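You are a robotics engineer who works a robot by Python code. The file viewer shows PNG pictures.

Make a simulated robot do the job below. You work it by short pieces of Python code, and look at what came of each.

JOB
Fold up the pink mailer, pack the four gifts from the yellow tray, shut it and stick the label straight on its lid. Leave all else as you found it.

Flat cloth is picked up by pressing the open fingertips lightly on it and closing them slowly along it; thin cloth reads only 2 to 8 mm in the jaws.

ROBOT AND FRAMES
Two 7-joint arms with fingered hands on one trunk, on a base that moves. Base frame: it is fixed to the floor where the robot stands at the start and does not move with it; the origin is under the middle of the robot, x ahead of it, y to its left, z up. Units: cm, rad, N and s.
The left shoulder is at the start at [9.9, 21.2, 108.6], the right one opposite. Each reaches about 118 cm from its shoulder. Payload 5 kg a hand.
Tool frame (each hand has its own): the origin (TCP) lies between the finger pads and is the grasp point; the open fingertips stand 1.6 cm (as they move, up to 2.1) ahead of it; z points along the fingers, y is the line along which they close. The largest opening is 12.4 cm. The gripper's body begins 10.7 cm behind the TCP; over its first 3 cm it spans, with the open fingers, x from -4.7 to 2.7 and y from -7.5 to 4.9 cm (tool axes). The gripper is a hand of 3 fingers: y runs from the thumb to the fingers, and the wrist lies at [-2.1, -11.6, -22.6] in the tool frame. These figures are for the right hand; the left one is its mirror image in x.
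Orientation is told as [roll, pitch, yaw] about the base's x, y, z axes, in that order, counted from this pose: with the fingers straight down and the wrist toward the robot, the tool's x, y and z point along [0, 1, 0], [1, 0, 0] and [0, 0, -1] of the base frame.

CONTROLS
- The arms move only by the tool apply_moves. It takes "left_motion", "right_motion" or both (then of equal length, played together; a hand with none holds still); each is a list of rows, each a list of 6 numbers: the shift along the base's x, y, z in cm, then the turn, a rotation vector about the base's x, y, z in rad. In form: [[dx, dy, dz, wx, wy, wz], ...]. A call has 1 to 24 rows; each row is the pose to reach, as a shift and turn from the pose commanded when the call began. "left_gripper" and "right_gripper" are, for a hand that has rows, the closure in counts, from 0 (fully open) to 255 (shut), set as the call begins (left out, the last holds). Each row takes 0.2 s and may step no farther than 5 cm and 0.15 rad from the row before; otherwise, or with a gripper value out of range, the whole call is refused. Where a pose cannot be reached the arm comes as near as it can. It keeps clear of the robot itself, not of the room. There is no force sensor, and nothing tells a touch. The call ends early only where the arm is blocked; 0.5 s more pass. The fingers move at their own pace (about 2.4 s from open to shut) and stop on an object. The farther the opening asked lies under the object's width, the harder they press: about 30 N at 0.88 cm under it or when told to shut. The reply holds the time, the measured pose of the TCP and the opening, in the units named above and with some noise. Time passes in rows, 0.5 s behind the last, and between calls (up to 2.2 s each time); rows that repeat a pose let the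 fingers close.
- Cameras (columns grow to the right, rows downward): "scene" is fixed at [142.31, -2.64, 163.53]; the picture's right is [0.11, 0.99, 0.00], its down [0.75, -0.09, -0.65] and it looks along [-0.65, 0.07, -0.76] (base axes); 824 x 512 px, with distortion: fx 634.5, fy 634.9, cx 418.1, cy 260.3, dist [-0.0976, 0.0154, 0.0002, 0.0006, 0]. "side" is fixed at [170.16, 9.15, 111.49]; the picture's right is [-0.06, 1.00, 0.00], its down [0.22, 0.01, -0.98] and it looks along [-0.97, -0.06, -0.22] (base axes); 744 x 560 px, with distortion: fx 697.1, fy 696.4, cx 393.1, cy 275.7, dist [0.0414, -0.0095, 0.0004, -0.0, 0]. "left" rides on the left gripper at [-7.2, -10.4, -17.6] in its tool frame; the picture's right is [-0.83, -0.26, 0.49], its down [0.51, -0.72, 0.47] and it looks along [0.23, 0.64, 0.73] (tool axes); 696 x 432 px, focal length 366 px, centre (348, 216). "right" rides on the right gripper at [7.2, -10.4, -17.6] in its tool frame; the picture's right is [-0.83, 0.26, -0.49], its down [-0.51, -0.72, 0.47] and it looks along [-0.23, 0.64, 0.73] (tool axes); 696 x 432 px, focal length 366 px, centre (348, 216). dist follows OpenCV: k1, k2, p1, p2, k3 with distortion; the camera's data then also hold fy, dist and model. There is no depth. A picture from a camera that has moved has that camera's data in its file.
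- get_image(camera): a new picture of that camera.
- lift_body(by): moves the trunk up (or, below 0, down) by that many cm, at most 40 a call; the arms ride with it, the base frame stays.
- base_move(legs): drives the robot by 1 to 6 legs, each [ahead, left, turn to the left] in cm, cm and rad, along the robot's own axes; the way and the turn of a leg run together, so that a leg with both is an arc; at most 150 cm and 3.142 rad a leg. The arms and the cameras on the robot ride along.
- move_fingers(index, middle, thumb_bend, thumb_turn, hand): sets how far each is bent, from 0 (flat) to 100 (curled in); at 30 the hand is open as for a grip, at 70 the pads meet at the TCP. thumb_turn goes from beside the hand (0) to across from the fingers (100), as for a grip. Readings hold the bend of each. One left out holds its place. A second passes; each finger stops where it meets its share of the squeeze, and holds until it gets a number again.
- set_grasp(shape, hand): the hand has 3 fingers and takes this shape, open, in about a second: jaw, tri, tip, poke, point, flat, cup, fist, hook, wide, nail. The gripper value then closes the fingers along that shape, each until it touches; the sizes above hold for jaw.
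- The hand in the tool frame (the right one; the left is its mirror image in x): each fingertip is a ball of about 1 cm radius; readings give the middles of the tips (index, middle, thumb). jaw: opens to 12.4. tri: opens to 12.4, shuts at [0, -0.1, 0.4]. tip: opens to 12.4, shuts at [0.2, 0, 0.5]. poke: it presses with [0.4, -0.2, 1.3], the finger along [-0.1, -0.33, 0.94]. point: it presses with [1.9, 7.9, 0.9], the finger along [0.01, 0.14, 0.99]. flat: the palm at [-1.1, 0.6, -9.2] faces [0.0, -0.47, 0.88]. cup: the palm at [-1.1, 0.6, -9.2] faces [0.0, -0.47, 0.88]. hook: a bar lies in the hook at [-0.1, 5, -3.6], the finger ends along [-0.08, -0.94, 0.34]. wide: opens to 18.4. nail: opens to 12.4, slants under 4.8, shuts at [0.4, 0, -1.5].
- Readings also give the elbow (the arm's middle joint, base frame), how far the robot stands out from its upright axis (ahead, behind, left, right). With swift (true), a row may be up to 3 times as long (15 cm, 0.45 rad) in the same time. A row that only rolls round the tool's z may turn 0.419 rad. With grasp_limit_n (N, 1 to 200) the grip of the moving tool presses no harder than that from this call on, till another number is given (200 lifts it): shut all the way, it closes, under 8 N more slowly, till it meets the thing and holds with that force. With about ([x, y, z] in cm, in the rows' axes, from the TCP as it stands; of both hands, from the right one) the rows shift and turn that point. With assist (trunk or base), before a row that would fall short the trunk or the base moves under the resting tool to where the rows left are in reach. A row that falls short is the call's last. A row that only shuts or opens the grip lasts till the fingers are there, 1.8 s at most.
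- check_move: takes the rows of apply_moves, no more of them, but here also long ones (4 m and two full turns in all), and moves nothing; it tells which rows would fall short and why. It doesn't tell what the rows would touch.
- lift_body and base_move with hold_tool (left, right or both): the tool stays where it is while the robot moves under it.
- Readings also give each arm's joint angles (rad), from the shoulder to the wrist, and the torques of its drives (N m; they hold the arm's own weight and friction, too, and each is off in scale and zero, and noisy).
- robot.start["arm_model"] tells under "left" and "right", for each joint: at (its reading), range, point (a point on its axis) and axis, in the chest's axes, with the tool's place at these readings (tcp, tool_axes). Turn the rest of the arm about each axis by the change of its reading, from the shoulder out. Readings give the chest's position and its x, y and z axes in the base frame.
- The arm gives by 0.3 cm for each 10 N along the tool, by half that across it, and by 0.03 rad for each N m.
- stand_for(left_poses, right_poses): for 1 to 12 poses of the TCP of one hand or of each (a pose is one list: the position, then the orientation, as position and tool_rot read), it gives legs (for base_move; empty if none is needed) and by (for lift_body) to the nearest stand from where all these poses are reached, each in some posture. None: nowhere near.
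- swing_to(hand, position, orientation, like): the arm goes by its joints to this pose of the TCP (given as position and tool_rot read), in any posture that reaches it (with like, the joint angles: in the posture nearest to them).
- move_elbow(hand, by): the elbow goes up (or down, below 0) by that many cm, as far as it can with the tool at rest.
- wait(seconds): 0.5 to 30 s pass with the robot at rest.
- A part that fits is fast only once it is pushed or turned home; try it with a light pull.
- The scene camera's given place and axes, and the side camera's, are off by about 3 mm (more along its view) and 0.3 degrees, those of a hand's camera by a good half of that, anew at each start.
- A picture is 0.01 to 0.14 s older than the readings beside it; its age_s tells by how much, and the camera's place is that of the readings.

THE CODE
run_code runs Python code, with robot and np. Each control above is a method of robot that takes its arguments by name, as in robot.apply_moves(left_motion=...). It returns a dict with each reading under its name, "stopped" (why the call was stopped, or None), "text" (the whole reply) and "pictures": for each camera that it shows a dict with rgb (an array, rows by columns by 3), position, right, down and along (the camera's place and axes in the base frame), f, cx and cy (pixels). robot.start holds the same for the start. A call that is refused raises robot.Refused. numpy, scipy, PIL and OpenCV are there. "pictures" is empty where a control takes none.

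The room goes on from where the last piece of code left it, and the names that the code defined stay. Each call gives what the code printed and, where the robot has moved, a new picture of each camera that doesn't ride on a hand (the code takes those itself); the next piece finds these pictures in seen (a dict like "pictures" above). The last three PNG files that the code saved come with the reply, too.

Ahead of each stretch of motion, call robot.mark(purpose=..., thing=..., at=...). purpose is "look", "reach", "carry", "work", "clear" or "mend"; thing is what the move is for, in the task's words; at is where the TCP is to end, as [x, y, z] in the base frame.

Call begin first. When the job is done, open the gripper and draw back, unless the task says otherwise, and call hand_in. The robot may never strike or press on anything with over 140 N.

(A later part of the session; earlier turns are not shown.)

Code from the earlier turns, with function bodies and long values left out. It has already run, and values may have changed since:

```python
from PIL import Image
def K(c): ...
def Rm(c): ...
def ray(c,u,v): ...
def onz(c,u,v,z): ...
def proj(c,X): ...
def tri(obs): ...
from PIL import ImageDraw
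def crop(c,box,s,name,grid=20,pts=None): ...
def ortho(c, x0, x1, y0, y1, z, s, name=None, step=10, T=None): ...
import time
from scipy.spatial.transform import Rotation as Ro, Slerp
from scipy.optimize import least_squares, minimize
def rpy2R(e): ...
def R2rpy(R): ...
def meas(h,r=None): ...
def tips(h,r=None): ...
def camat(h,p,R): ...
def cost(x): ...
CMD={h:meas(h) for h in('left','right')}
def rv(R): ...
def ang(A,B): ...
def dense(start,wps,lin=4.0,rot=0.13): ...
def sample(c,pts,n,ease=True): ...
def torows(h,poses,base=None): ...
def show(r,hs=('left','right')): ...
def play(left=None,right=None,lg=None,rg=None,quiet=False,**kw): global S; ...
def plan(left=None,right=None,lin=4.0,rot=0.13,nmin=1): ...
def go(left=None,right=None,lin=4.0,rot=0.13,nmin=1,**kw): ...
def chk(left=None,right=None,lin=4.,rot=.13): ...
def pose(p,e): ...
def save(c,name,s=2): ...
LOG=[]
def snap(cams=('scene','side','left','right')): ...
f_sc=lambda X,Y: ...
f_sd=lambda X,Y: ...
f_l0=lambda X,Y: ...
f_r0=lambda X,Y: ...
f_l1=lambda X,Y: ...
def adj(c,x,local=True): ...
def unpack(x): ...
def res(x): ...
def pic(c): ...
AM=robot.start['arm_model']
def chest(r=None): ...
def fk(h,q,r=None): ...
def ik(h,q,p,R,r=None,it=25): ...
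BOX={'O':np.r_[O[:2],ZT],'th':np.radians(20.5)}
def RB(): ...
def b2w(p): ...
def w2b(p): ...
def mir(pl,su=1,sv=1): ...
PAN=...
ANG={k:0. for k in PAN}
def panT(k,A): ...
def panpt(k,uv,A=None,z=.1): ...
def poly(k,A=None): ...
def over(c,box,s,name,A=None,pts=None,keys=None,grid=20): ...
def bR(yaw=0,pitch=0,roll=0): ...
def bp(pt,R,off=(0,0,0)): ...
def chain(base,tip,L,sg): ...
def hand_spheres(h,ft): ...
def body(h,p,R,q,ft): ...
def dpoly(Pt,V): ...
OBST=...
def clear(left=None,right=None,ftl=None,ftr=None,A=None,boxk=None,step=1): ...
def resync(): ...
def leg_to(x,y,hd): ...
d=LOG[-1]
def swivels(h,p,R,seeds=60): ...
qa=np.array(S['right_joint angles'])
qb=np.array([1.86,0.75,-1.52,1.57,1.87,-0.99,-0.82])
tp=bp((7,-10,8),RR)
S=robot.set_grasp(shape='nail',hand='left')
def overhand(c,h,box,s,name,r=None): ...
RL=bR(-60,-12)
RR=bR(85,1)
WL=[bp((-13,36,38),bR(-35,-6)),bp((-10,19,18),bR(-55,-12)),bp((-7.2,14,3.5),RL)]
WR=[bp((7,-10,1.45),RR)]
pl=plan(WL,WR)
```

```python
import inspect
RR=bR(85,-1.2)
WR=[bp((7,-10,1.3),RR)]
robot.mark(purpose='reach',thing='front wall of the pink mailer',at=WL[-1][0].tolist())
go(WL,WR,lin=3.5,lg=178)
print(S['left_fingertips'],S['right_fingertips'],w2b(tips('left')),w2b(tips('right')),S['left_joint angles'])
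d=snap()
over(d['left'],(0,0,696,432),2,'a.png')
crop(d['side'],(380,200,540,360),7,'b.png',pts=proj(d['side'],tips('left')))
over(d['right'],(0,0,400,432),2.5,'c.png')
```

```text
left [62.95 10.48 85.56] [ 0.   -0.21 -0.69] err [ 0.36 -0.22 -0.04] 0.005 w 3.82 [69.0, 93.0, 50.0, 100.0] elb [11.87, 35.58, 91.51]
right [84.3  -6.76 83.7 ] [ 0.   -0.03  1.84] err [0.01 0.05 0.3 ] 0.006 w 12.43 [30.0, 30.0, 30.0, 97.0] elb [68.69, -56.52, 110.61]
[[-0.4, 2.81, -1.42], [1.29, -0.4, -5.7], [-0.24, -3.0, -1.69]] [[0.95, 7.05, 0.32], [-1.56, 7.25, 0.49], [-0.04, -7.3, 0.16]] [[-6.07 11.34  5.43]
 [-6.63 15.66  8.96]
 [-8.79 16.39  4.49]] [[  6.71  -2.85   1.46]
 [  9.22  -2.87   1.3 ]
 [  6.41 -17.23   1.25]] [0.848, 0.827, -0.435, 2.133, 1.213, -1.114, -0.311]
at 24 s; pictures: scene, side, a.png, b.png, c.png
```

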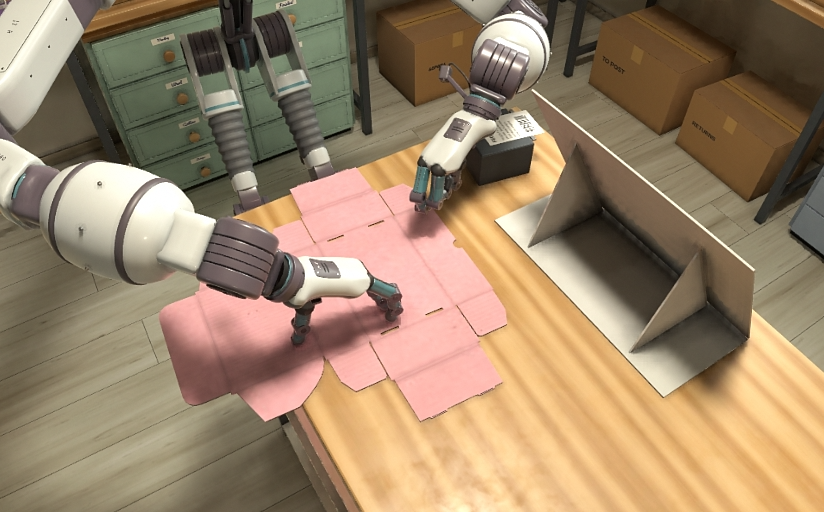

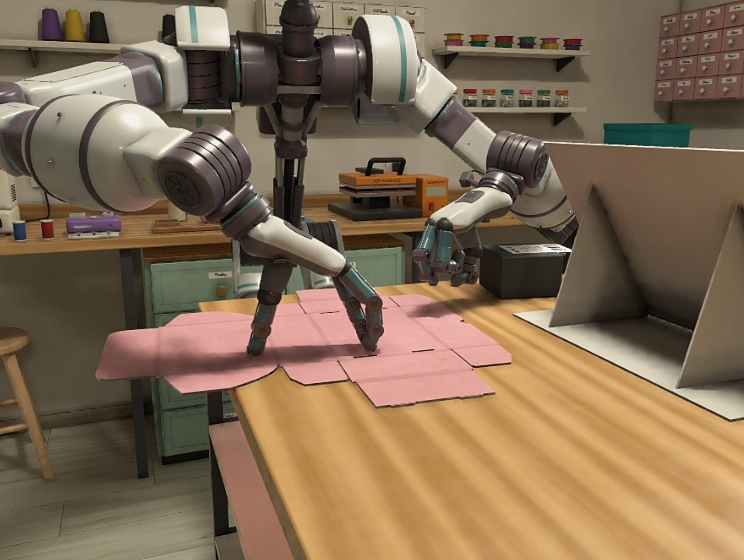

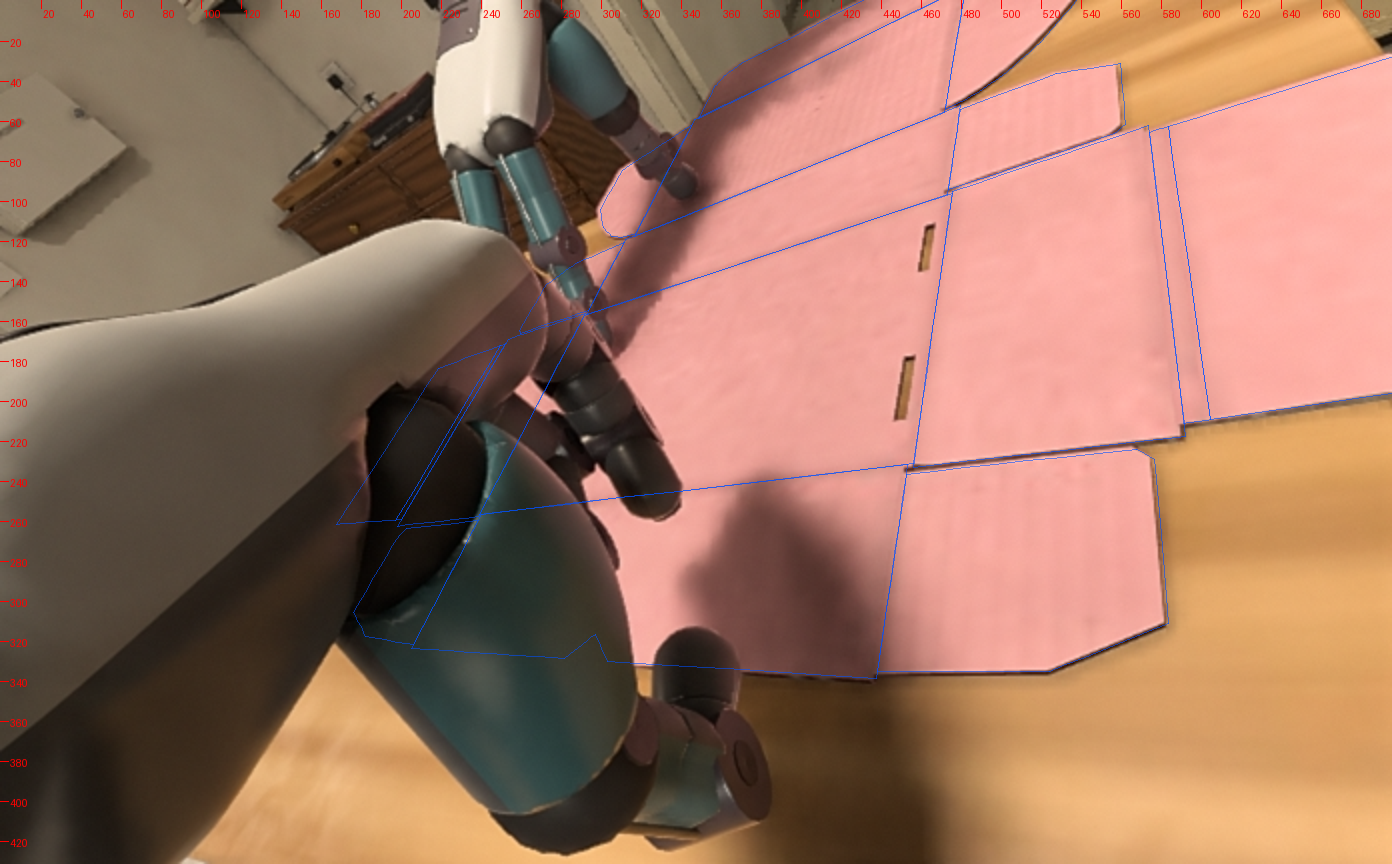

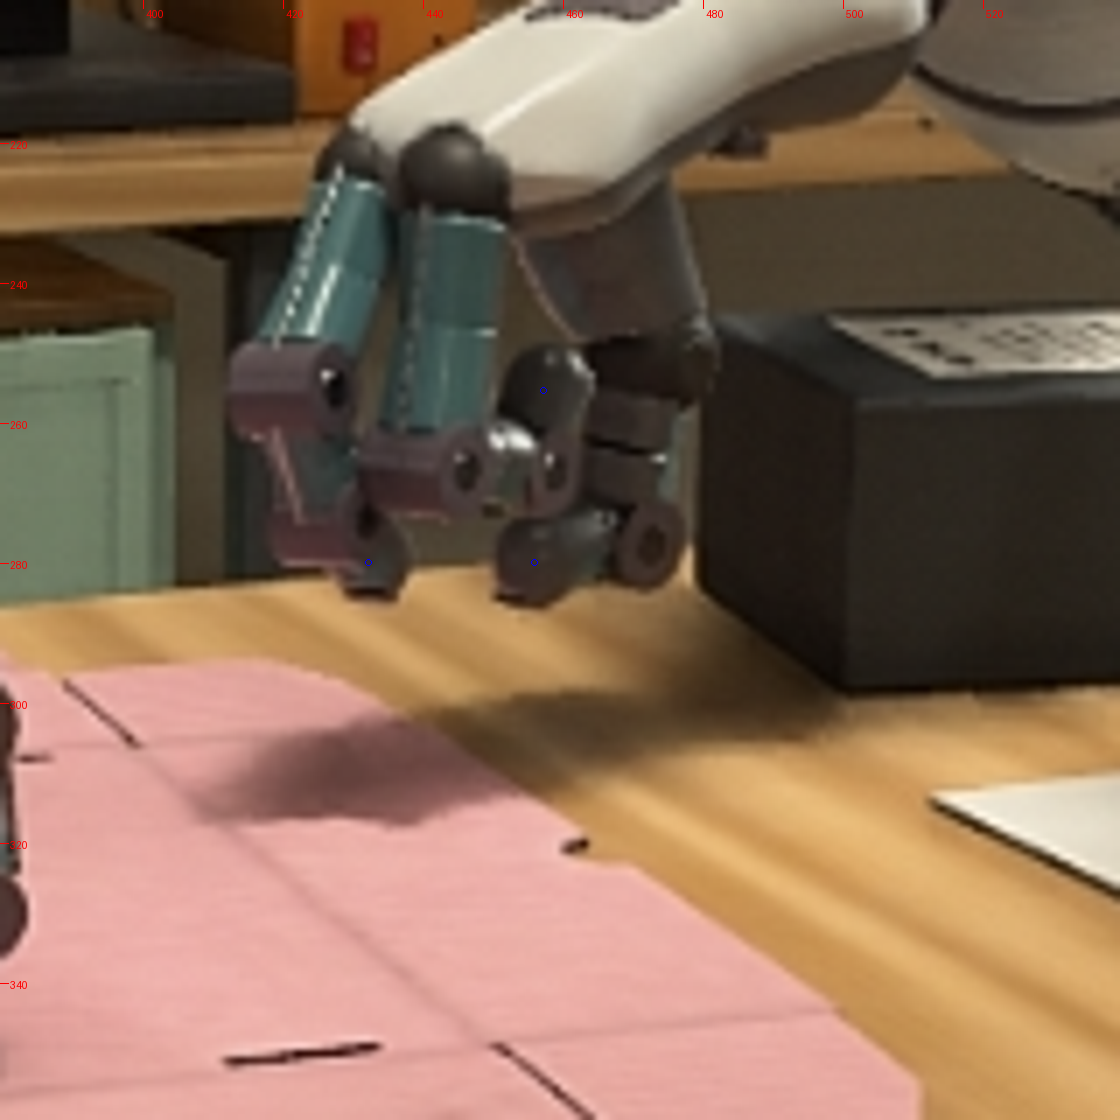

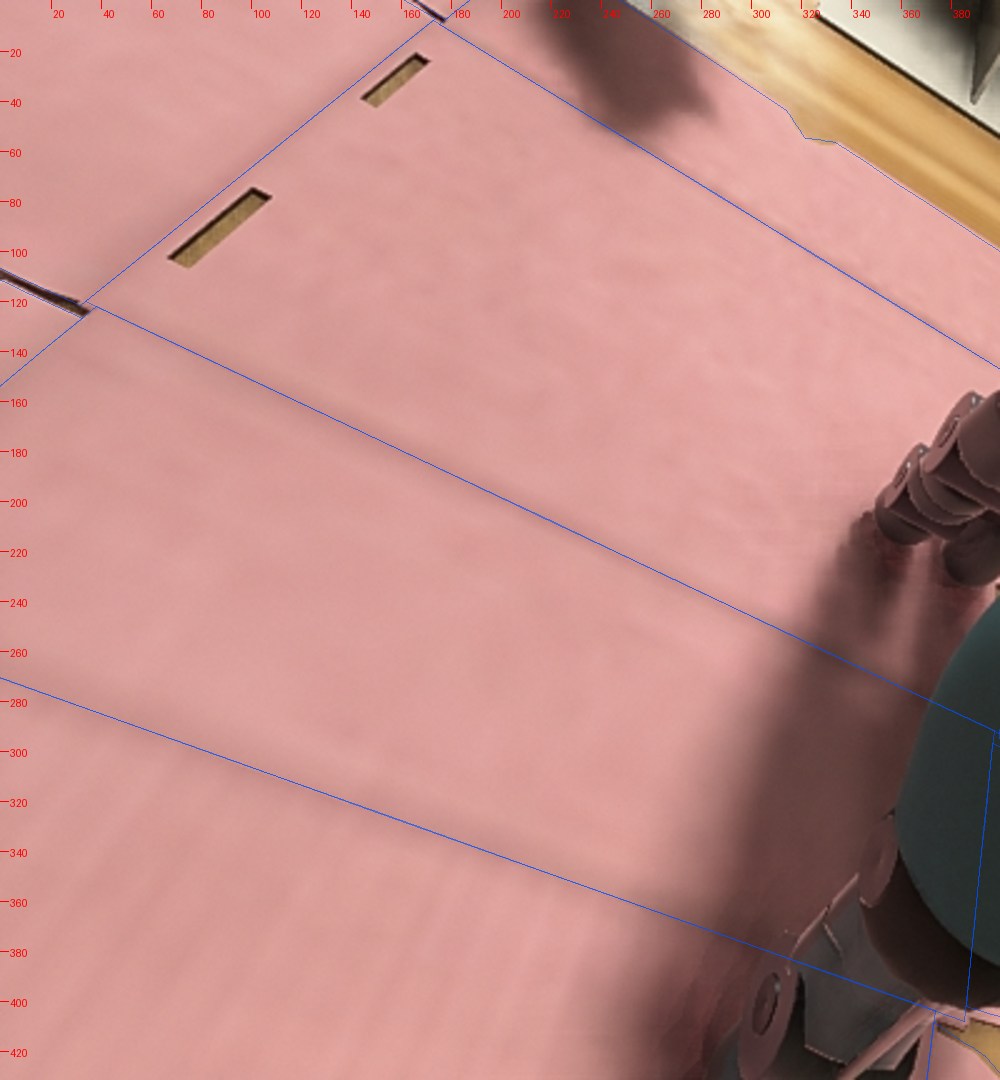

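```python
p_,R_=meas('left')
def r_(x):
    return np.r_[proj(d['left'],p_+R_@(x+[-1.15,0,0]))[0]-[371,379.5],(proj(d['side'],p_+R_@(x+[1.15,0,0]))[0]-[472.4,277.1])*3]
s_=least_squares(r_,[0,-5,-3]);print(s_.x,s_.fun)
v=np.array(S['left_fingertips'][2])-s_.x;print(v,np.degrees(np.arctan2(v[2],v[1])))
print(S['robot x, y, heading'],S['chest position'],S['left_joint torques'],S['right_joint torques'])
# average several frames for less grain
def avgpic(c,n=4):
    ps=[pic(c) for _ in range(n)];o=dict(ps[0]);o['rgb']=np.mean([q['rgb'] for q in ps],0).astype('u1')
    o['position']=np.mean([q['position'] for q in ps],0)
    for k in('right','down','along'): o[k]=np.mean([q[k] for q in ps],0)
    return o
def bright(c,g=.6):
    o=dict(c);o['rgb']=(255*(c['rgb']/255.)**g).astype('u1');return o
crop(bright(avgpic('side')),(415,255,485,295),16,'a.png',grid=5,pts=proj(d['side'],tips('left')))
crop(bright(avgpic('scene')),(400,160,480,230),12,'b.png',grid=5,pts=proj(d['scene'],tips('left')))
```

```text
[ 0.07 -5.68 -2.49] [ 1.69 -2.18  3.62 -0.01]
[-0.31  2.68  0.8 ] 16.684712559765337
[10.49, -24.03, 0.353] [15.78, -21.91, 122.84] [21.23, 17.59, 16.35, 6.07, 0.7, 1.35, 0.58] [36.32, 2.54, 21.69, 6.41, 0.55, 0.47, -0.08]
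at 24 s; pictures: a.png, b.png
```

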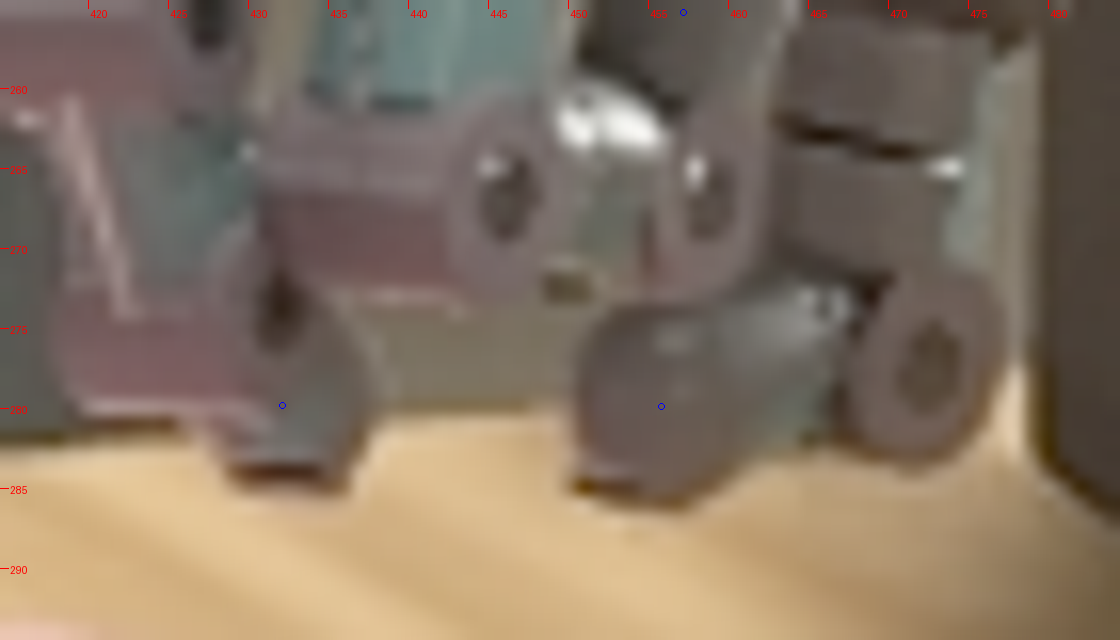

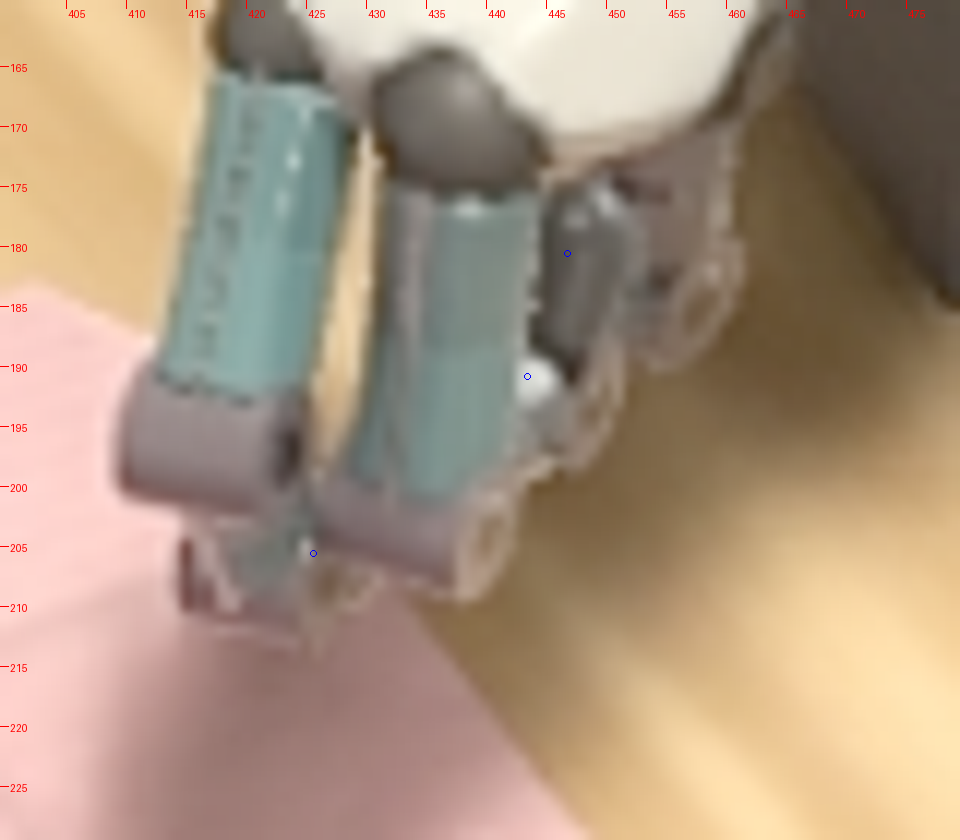

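```python
def fixcmd(h,rot=False):
    p_,R_=meas(h);CMD[h]=(p_,R_ if rot else CMD[h][1])
fixcmd('left')
RL=bR(-60,-7.5);TH=np.array(S['left_fingertips'][2])
def lipfront(phi,r,U=-8.3):
    f=np.radians(phi);return (U,7.4+r*np.cos(f)+1.08,0.1+r*np.sin(f)+1.02)
robot.mark(purpose='work',thing='front wall of the pink mailer',at=bp(lipfront(20,6.75),RL,TH)[0].tolist())
go([bp((-8.6,16.4,1.7),RL,TH)],lin=1.5,quiet=True)
print(w2b(tips('left')))
play([bp((-8.6,16.4,1.3),RL,TH),bp((-8.6,16.4,1.0),RL,TH),bp((-8.6,16.4,1.0),RL,TH)]+[bp((-8.6+.3*t,16.4-1.25*t,1.0),RL,TH) for t in(.25,.5,.75,1)])
print(w2b(tips('left')),S['left_fingertips'])
d=snap()
over(bright(d['left']),(280,200,560,432),4,'a.png')
crop(bright(d['side']),(400,260,500,340),10,'b.png',grid=10)
```

```text
[[-5.83 11.61  2.26]
 [-6.25 15.7   6.07]
 [-8.57 16.71  1.74]]
left [63.68  9.69 81.89] [ 0.01 -0.13 -0.69] err [-0.09  0.15  0.07] 0.007 w 3.78 [69.0, 93.0, 50.0, 100.0] elb [13.58, 34.59, 90.34]
[[-5.6  10.22  1.57]
 [-6.02 14.3   5.39]
 [-8.29 15.37  1.02]] [[-0.4, 2.81, -1.42], [1.29, -0.4, -5.7], [-0.18, -3.02, -1.65]]
at 27 s; pictures: scene, side, a.png, b.png
```

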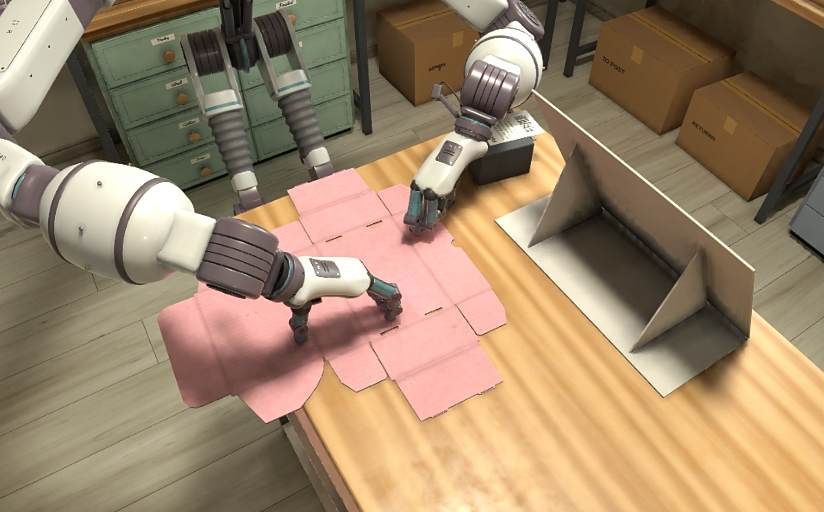

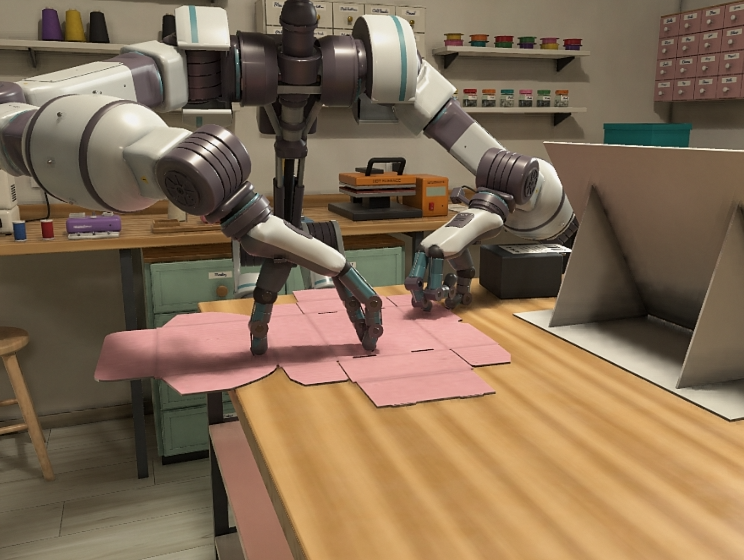

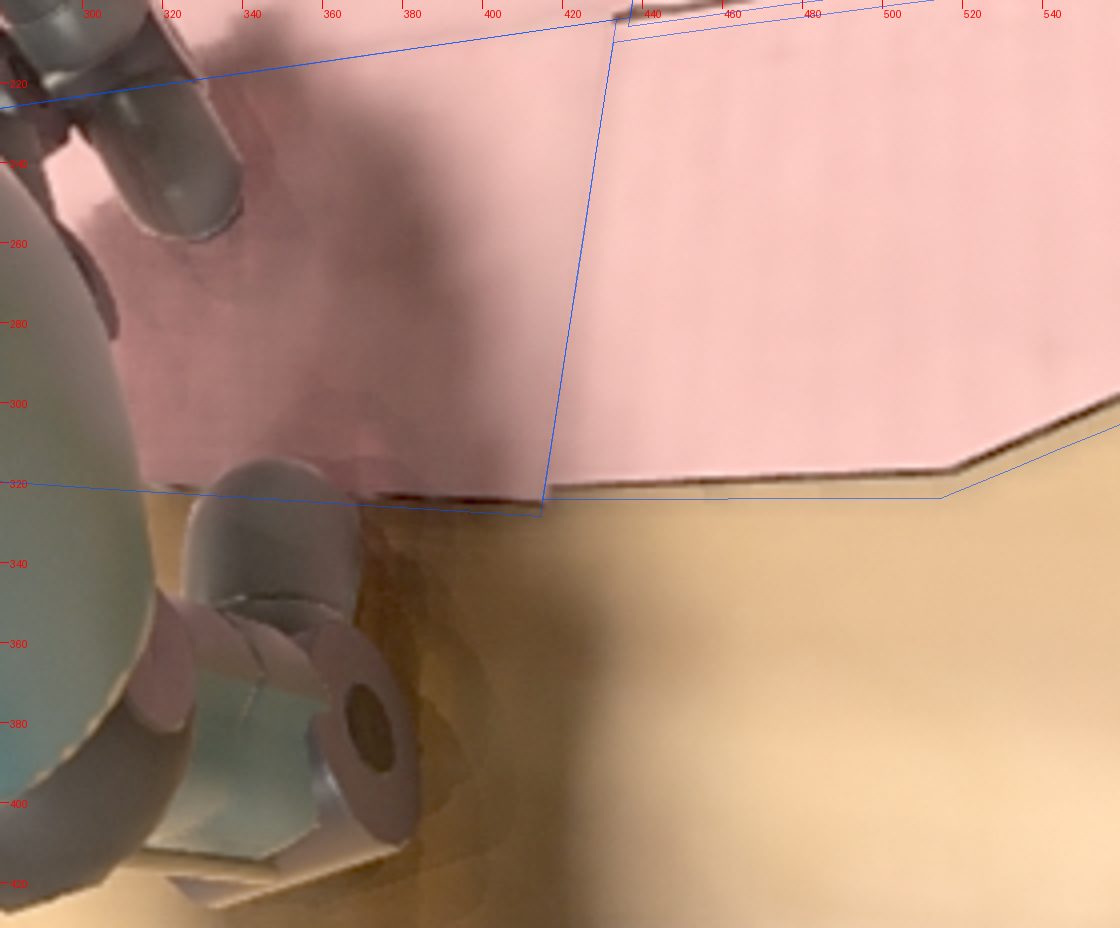

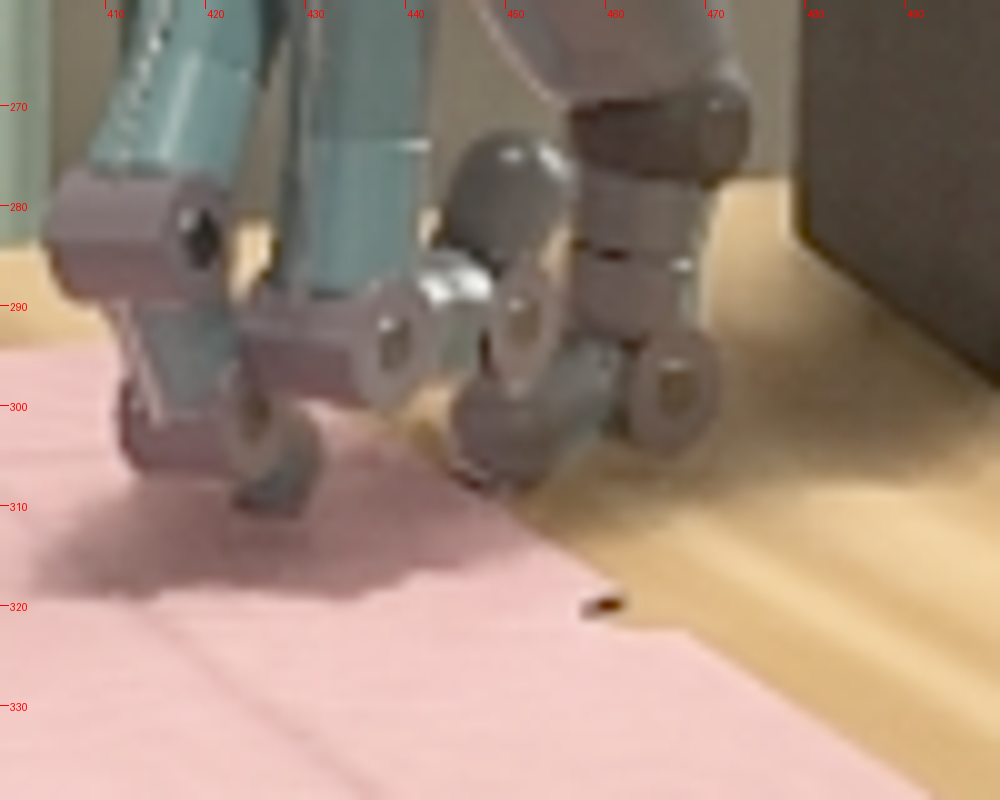

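```python
print(S['right_fingertips'],w2b(tips('right')))
def ballfront(phi,r=7.3,U=-8.3,dv=.45,dz=.9):
    f=np.radians(phi);return (U,7.4+r*np.cos(f)+dv,0.1+r*np.sin(f)+dz)
play([bp(ballfront(a),RL,TH) for a in(2,5,9,13,17)])
print(w2b(tips('left')),S['left_fingertips'])
d=snap()
over(bright(d['left']),(280,200,560,432),4,'a.png')
crop(bright(d['side']),(380,240,520,380),8,'b.png',grid=10)
```

```text
[[0.95, 7.05, 0.32], [-1.48, 7.09, 0.56], [-0.02, -6.83, 0.23]] [[  6.7   -2.83   1.48]
 [  9.13  -3.     1.25]
 [  6.43 -16.74   1.21]]
left [63.82  9.47 83.88] [ 0.01 -0.14 -0.69] err [-0.07  0.22 -0.07] 0.008 w 3.7 [69.0, 93.0, 50.0, 100.0] elb [14.17, 34.68, 91.05]
[[-5.54  9.96  3.57]
 [-5.97 14.06  7.38]
 [-8.27 14.97  3.01]] [[-0.4, 2.81, -1.42], [1.29, -0.4, -5.7], [-0.28, -2.91, -1.64]]
at 31 s; pictures: scene, side, a.png, b.png
```

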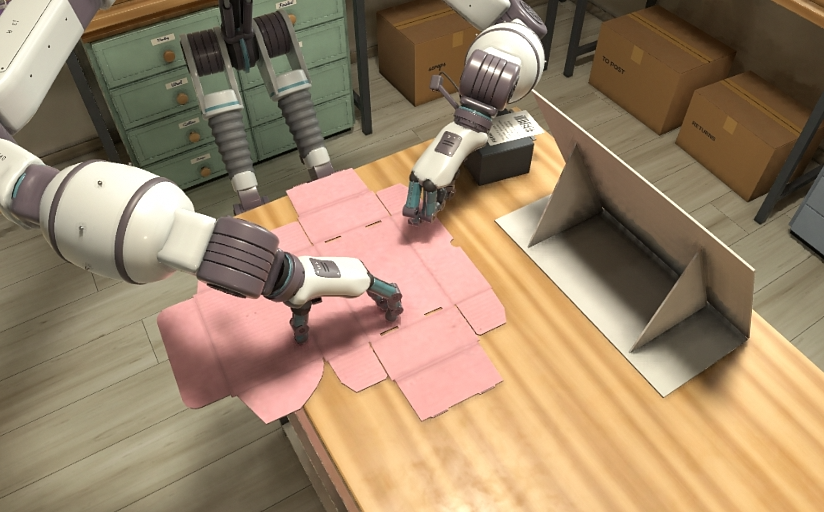

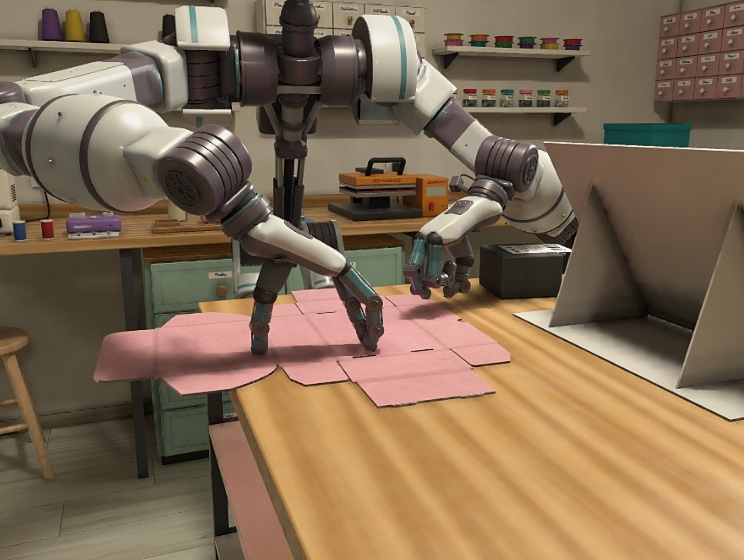

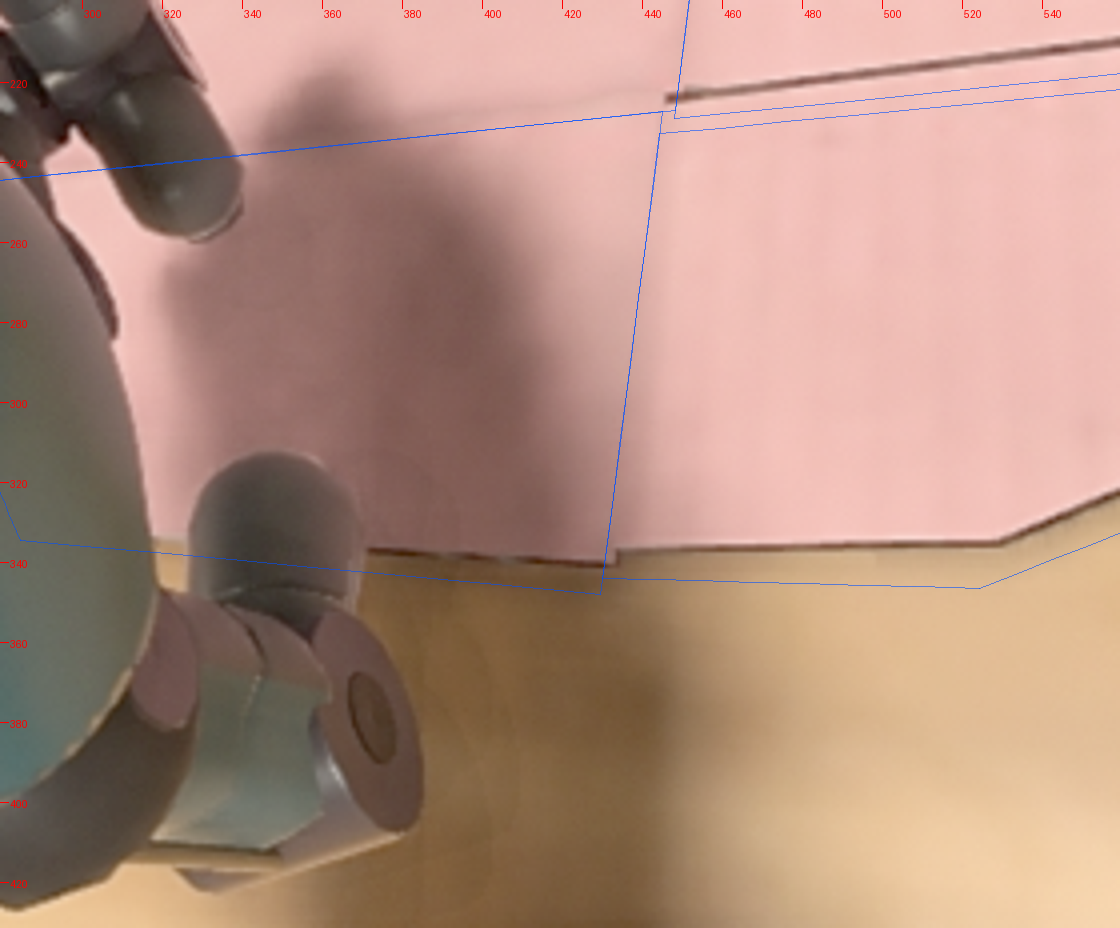

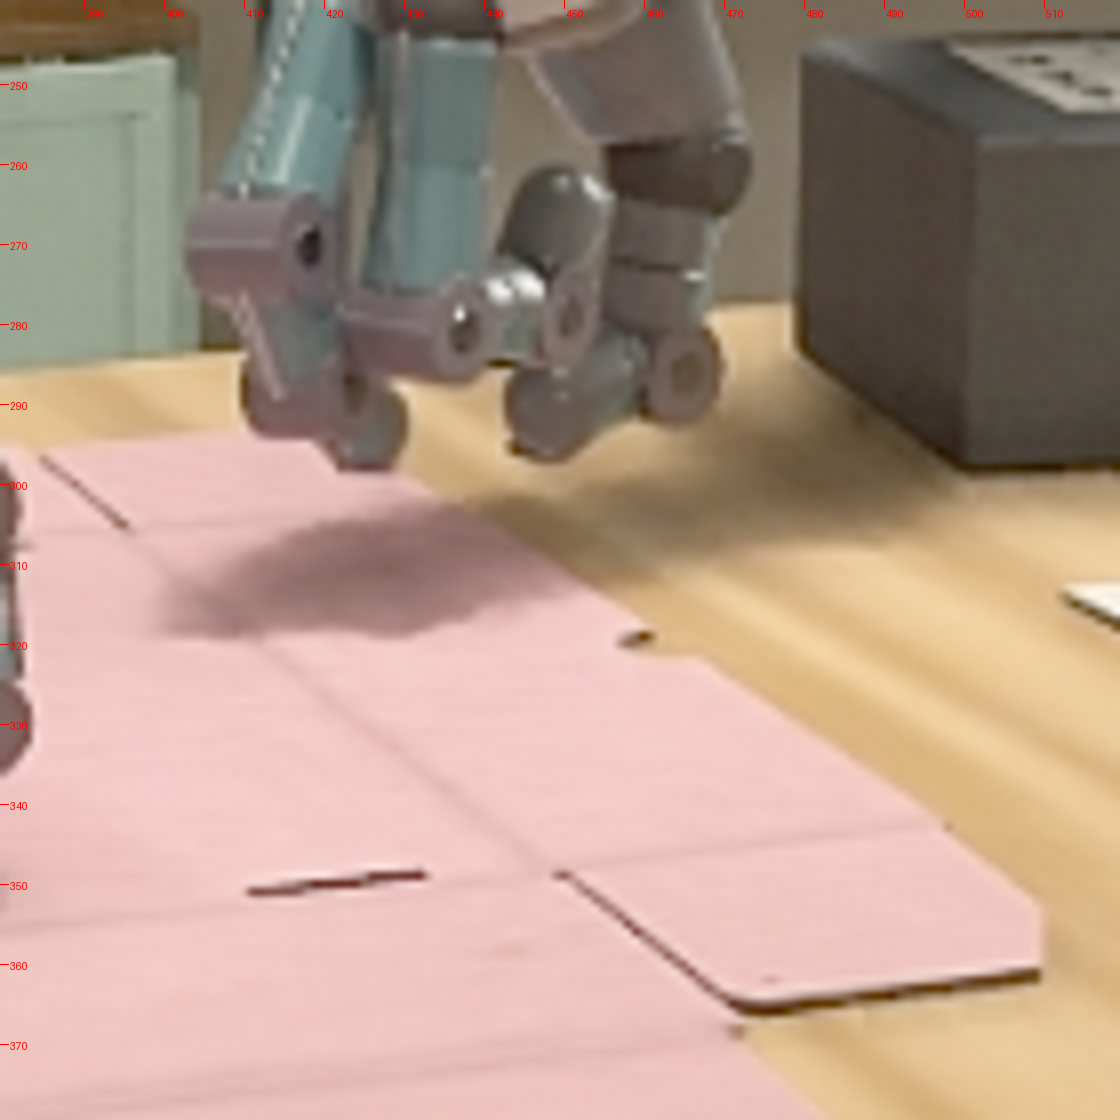

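```python
from scipy.ndimage import map_coordinates, gaussian_filter, gaussian_filter1d
THK=.18
def hinge_edge(k,a,b):
    for kk,(par,hp,ax,_) in PAN.items():
        if par is None or not(kk==k or par==k): continue
        n=np.array([-ax[1],ax[0]])
        if abs((np.array(a)-hp)@n)<.11 and abs((np.array(b)-hp)@n)<.11: return True
    return False
EDG=[]
for k in PAN:
    pl=np.array(PAN[k][3],float)
    ar=np.sum(pl[:,0]*np.roll(pl[:,1],-1)-pl[:,1]*np.roll(pl[:,0],-1))
    for a,b in zip(pl,np.roll(pl,-1,0)):
        L=np.linalg.norm(b-a)
        if L<1.6: continue
        e=(b-a)/L;n=np.array([e[1],-e[0]])*np.sign(ar)
        for t in np.arange(.5,L-.3,.6): EDG.append((k,a+e*t,e,n,hinge_edge(k,a,b)))
EK=np.array([e[0] for e in EDG]);EP=np.array([e[1] for e in EDG]);EE=np.array([e[2] for e in EDG]);EN=np.array([e[3] for e in EDG]);EH=np.array([e[4] for e in EDG])
def world_edges(A,Bx,c):
    Rb_=Ro.from_euler('z',Bx['th']).as_matrix();Pw=np.zeros((len(EP),3));Ew=Pw.copy();Nw=Pw.copy();PL={}
    for k in PAN:
        Rr,t=panT(k,A);Rr=Rb_@Rr;t=Rb_@t+Bx['O'];m=EK==k
        pl=np.array(PAN[k][3]);PL[k]=np.c_[pl,np.full(len(pl),.09)]@Rr.T+t
        sg=np.sign((c['position']-PL[k][0])@Rr[:,2])
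        Pw[m]=np.c_[EP[m],np.full(m.sum(),.09+sg*.09)]@Rr.T+t;Ew[m]=EE[m]@Rr[:,:2].T;Nw[m]=EN[m]@Rr[:,:2].T
    return Pw,Ew,Nw,PL
def hits(o,Pw,V):
    n=np.cross(V[1]-V[0],V[2]-V[1]);n/=np.linalg.norm(n);D=Pw-o;den=D@n;den[np.abs(den)<1e-9]=1e-9;t=((V[0]-o)@n)/den;Q=o+D*t[:,None];ins=np.ones(len(Pw),bool)
    for a,b in zip(V,np.roll(V,-1,0)):
        if np.linalg.norm(b-a)>1.6 or len(V)!=7: ins&=np.cross(b-a,Q-a)@n>=0 if not(len(V)==7 and np.linalg.norm(b-a)<11 and np.linalg.norm(b-a)>10) else np.cross(b-a,Q-a)@n>=-.1
    return ins&(t>0)&((1-t)*np.linalg.norm(D,axis=1)>.35)
def robot_spheres(r):
    return np.vstack([body(h,*meas(h,r),r[h+'_joint angles'],r[h+'_fingertips']) for h in('left','right')])
def visible(c,Pw,PL,RS):
    o=c['position'];vis=np.ones(len(Pw),bool)
    for k,V in PL.items(): vis&=~(hits(o,Pw,V)&(EK!=k))
    for V in OBST['board']: vis&=~hits(o,Pw,V)
    D=Pw-o;L=np.linalg.norm(D,axis=1);D=D/L[:,None];Cc=RS[:,:3]-o;keep=np.linalg.norm(Cc,axis=1)>RS[:,3]+2.5;Cc=Cc[keep];rr=RS[keep,3]
    t=D@Cc.T;d2=(Cc**2).sum(1)[None]-t**2;vis&=~((d2<(rr+.45)**2)&(t>0)&(t<L[:,None]+rr)).any(1)
    Y=(Pw-o)@Rm(c).T;vis&=(Y[:,2]>3)&(np.hypot(Y[:,0],Y[:,1])<1.3*Y[:,2]);return vis
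def fit(d,free,cams=('scene','side','left','right'),pose_=True,rng=(10,5,3),apply=True,A0=None):
    A=dict(A0 or ANG);Bx=dict(O=BOX['O'].copy(),th=BOX['th']);RS=robot_spheres(d['S'])
    def st(x):
        a=dict(A);a.update({k:A[k]+x[3+i] for i,k in enumerate(free)});return a,dict(O=Bx['O']+[x[0],x[1],0],th=Bx['th']+np.radians(x[2]))
    x=np.zeros(3+len(free));cams=[c for c in cams if c in d]
    IM={c:gaussian_filter(np.log(d[c]['rgb'].astype(float)+12),(.6,.6,0)) for c in cams}
    for R_ in rng:
        a,b=st(x);M=[]
        for cn in cams:
            c=d[cn];Pw,Ew,Nw,PL=world_edges(a,b,c);vis=visible(c,Pw,PL,RS)
            hv=np.array([not h or (k!='base' and abs(a[k])>25) for k,h in zip(EK,EH)]);idx=np.where(vis&hv)[0]
            if not len(idx): continue
            uv=proj(c,Pw[idx]);t=proj(c,Pw[idx]+Ew[idx]*.1)-uv;t/=np.linalg.norm(t,axis=1)[:,None];n=np.c_[t[:,1],-t[:,0]];n*=np.sign((n*(proj(c,Pw[idx]+Nw[idx]*.1)-uv)).sum(1))[:,None]
            H,W_=IM[cn].shape[:2];ok=(uv[:,0]>4)&(uv[:,0]<W_-5)&(uv[:,1]>4)&(uv[:,1]<H-5);idx,uv,n=idx[ok],uv[ok],n[ok]
            if not len(idx): continue
            s=np.arange(-R_-2,R_+2.01,.25);Q=uv[:,None]+n[:,None]*s[None,:,None]
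            V=np.stack([map_coordinates(IM[cn][...,j],[Q[...,1],Q[...,0]],order=1,mode='nearest') for j in range(3)],-1)
            G=np.gradient(V,.25,axis=1);g=np.linalg.norm(G,axis=2)+2*np.abs(G[...,2]-G[...,1])
            pk=((V[...,2]-V[...,1])>-.13)&((V[...,0]-V[...,1])>.13)
            g=g*np.roll(pk,7,1)*np.exp(-.5*(s/(R_*.8))**2);g[:,:8]=0;g[:,-8:]=0
            j=g.argmax(1);good=g.max(1)>.035
            M.append((c,idx[good],(uv+n*s[j][:,None])[good],n[good]))
        def rs(x):
            a,b=st(x);r=[((proj(c,world_edges(a,b,c)[0][idx])-q)*n).sum(1) for c,idx,q,n in M if len(idx)]
            return np.r_[np.concatenate(r),x[:3]*(.3 if pose_ else 1e3),x[3:]*.02]
        so=least_squares(rs,x,loss='cauchy',f_scale=max(.7,R_/5),diff_step=None,max_nfev=15);x=so.x
    a,b=st(x);cov=np.sqrt(np.diag(np.linalg.pinv(so.jac.T@so.jac)))
    print('fit n',len(so.fun),'med %.2f'%np.median(np.abs(so.fun)),'shift',x[:2]@RB()[:2,:2],'dth %.2f'%x[2],{k:(round(a[k],1),round(cov[3+i],1)) for i,k in enumerate(free)})
    if apply: ANG.update(a);BOX.update(b)
t0=time.time()
for i in(-4,-3,-2,-1):
    if 'side' in LOG[i]: fit(LOG[i],['front','efF','efN','outF','outN','back'],apply=i==-1)
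print(time.time()-t0)
over(bright(d['left']),(280,0,696,432),3,'a.png')
```

```text
fit n 1024 med 0.24 shift [ 0.1  -0.05] dth -0.07 {'front': (np.float64(0.5), np.float64(0.2)), 'efF': (np.float64(0.0), np.float64(0.4)), 'efN': (np.float64(0.8), np.float64(0.4)), 'outF': (np.float64(-0.2), np.float64(0.1)), 'outN': (np.float64(0.5), np.float64(0.1)), 'back': (np.float64(0.0), np.float64(0.1))}
fit n 850 med 0.22 shift [ 0.1  -0.01] dth -0.01 {'front': (np.float64(0.3), np.float64(0.1)), 'efF': (np.float64(-0.2), np.float64(0.4)), 'efN': (np.float64(0.3), np.float64(0.3)), 'outF': (np.float64(-0.2), np.float64(0.1)), 'outN': (np.float64(0.3), np.float64(0.1)), 'back': (np.float64(0.1), np.float64(0.0))}
fit n 777 med 0.21 shift [ 0.11 -0.2 ] dth 0.55 {'front': (np.float64(0.2), np.float64(0.2)), 'efF': (np.float64(0.2), np.float64(0.4)), 'efN': (np.float64(0.0), np.float64(0.4)), 'outF': (np.float64(-0.0), np.float64(0.1)), 'outN': (np.float64(0.2), np.float64(0.2)), 'back': (np.float64(0.1), np.float64(0.1))}
fit n 801 med 0.21 shift [ 0.06 -0.3 ] dth 0.95 {'front': (np.float64(1.0), np.float64(0.2)), 'efF': (np.float64(-0.1), np.float64(0.4)), 'efN': (np.float64(0.4), np.float64(0.4)), 'outF': (np.float64(-0.1), np.float64(0.1)), 'outN': (np.float64(0.3), np.float64(0.1)), 'back': (np.float64(0.1), np.float64(0.1))}
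23.61711812019348
at 31 s; pictures: a.png
```

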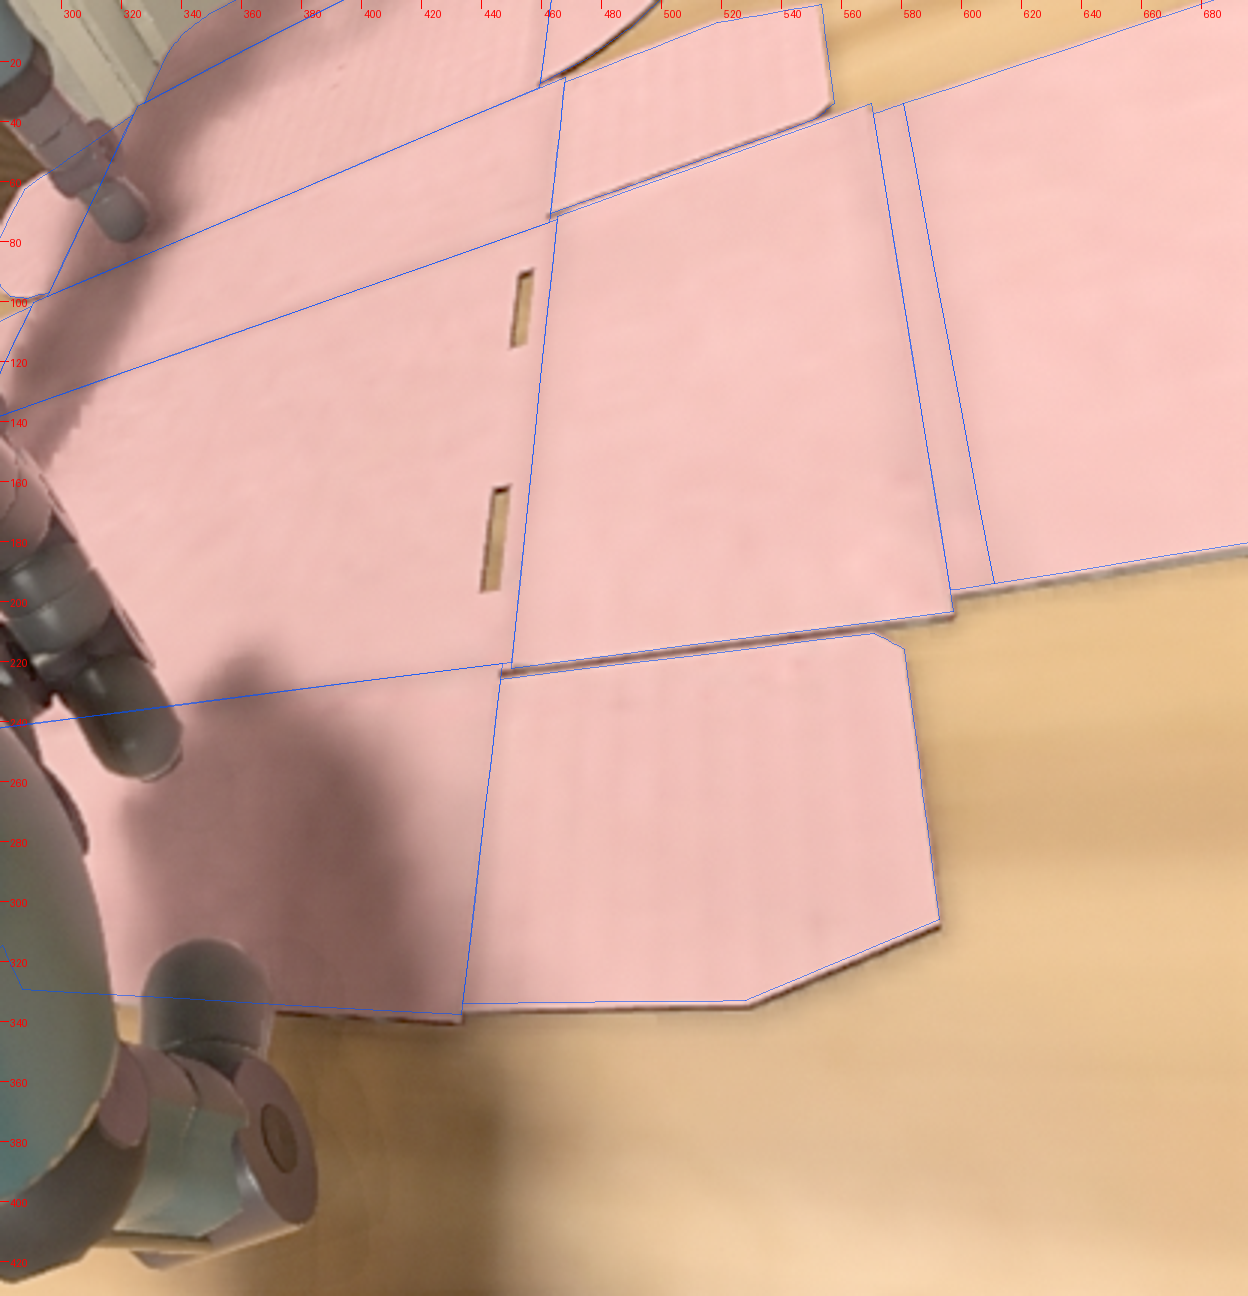

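```python
robot.mark(purpose='mend',thing='front wall of the pink mailer',at=b2w((-7,13,0)).tolist())
S=robot.move_fingers(index=90,hand='left');print(S['left_fingertips'],S['left_bend'])
TH=np.array(S['left_fingertips'][2])
fixcmd('left')
RL=bR(-58,2.5)
W=[bp((-8.5,16.2,2.2),RL,TH),bp((-8.5,16.2,1.4),RL,TH)]
pl=plan(W,lin=1.2,rot=.07);clear(**pl)
play(**pl);print(w2b(tips('left')),S['left_fingertips'])
crop(bright(avgpic('side')),(420,270,490,320),16,'a.png',grid=5,pts=proj(d['side'],tips('left')))
```

```text
[[-0.92, -0.6, -3.46], [1.29, -0.4, -5.7], [-0.21, -3.03, -1.6]] [84.0, 93.0, 50.0, 100.0]
left q [ 0.97  0.77 -0.58  2.09  1.05 -1.33 -0.16] elbow [17.05 34.89 91.29]
{'l:board': (4.1, 'wrist', 1), 'l:table': (0.4, 'thumb', 3), 'l:disp': (2.6, 'fore', 3), 'L-R': (14.4, 'middle', 'index', 1)}
left [62.92 10.03 81.73] [ 0.    0.04 -0.64] err [-0.14 -0.19 -0.04] 0.005 w 1.77 [90.0, 93.0, 50.0, 100.0] elb [16.84, 34.85, 91.47]
[[-8.54 14.69  4.32]
 [-5.97 14.5   5.34]
 [-8.72 16.07  1.35]] [[-0.79, -1.88, -4.62], [1.29, -0.4, -5.7], [-0.21, -3.03, -1.6]]
at 34 s; pictures: scene, side, a.png
```

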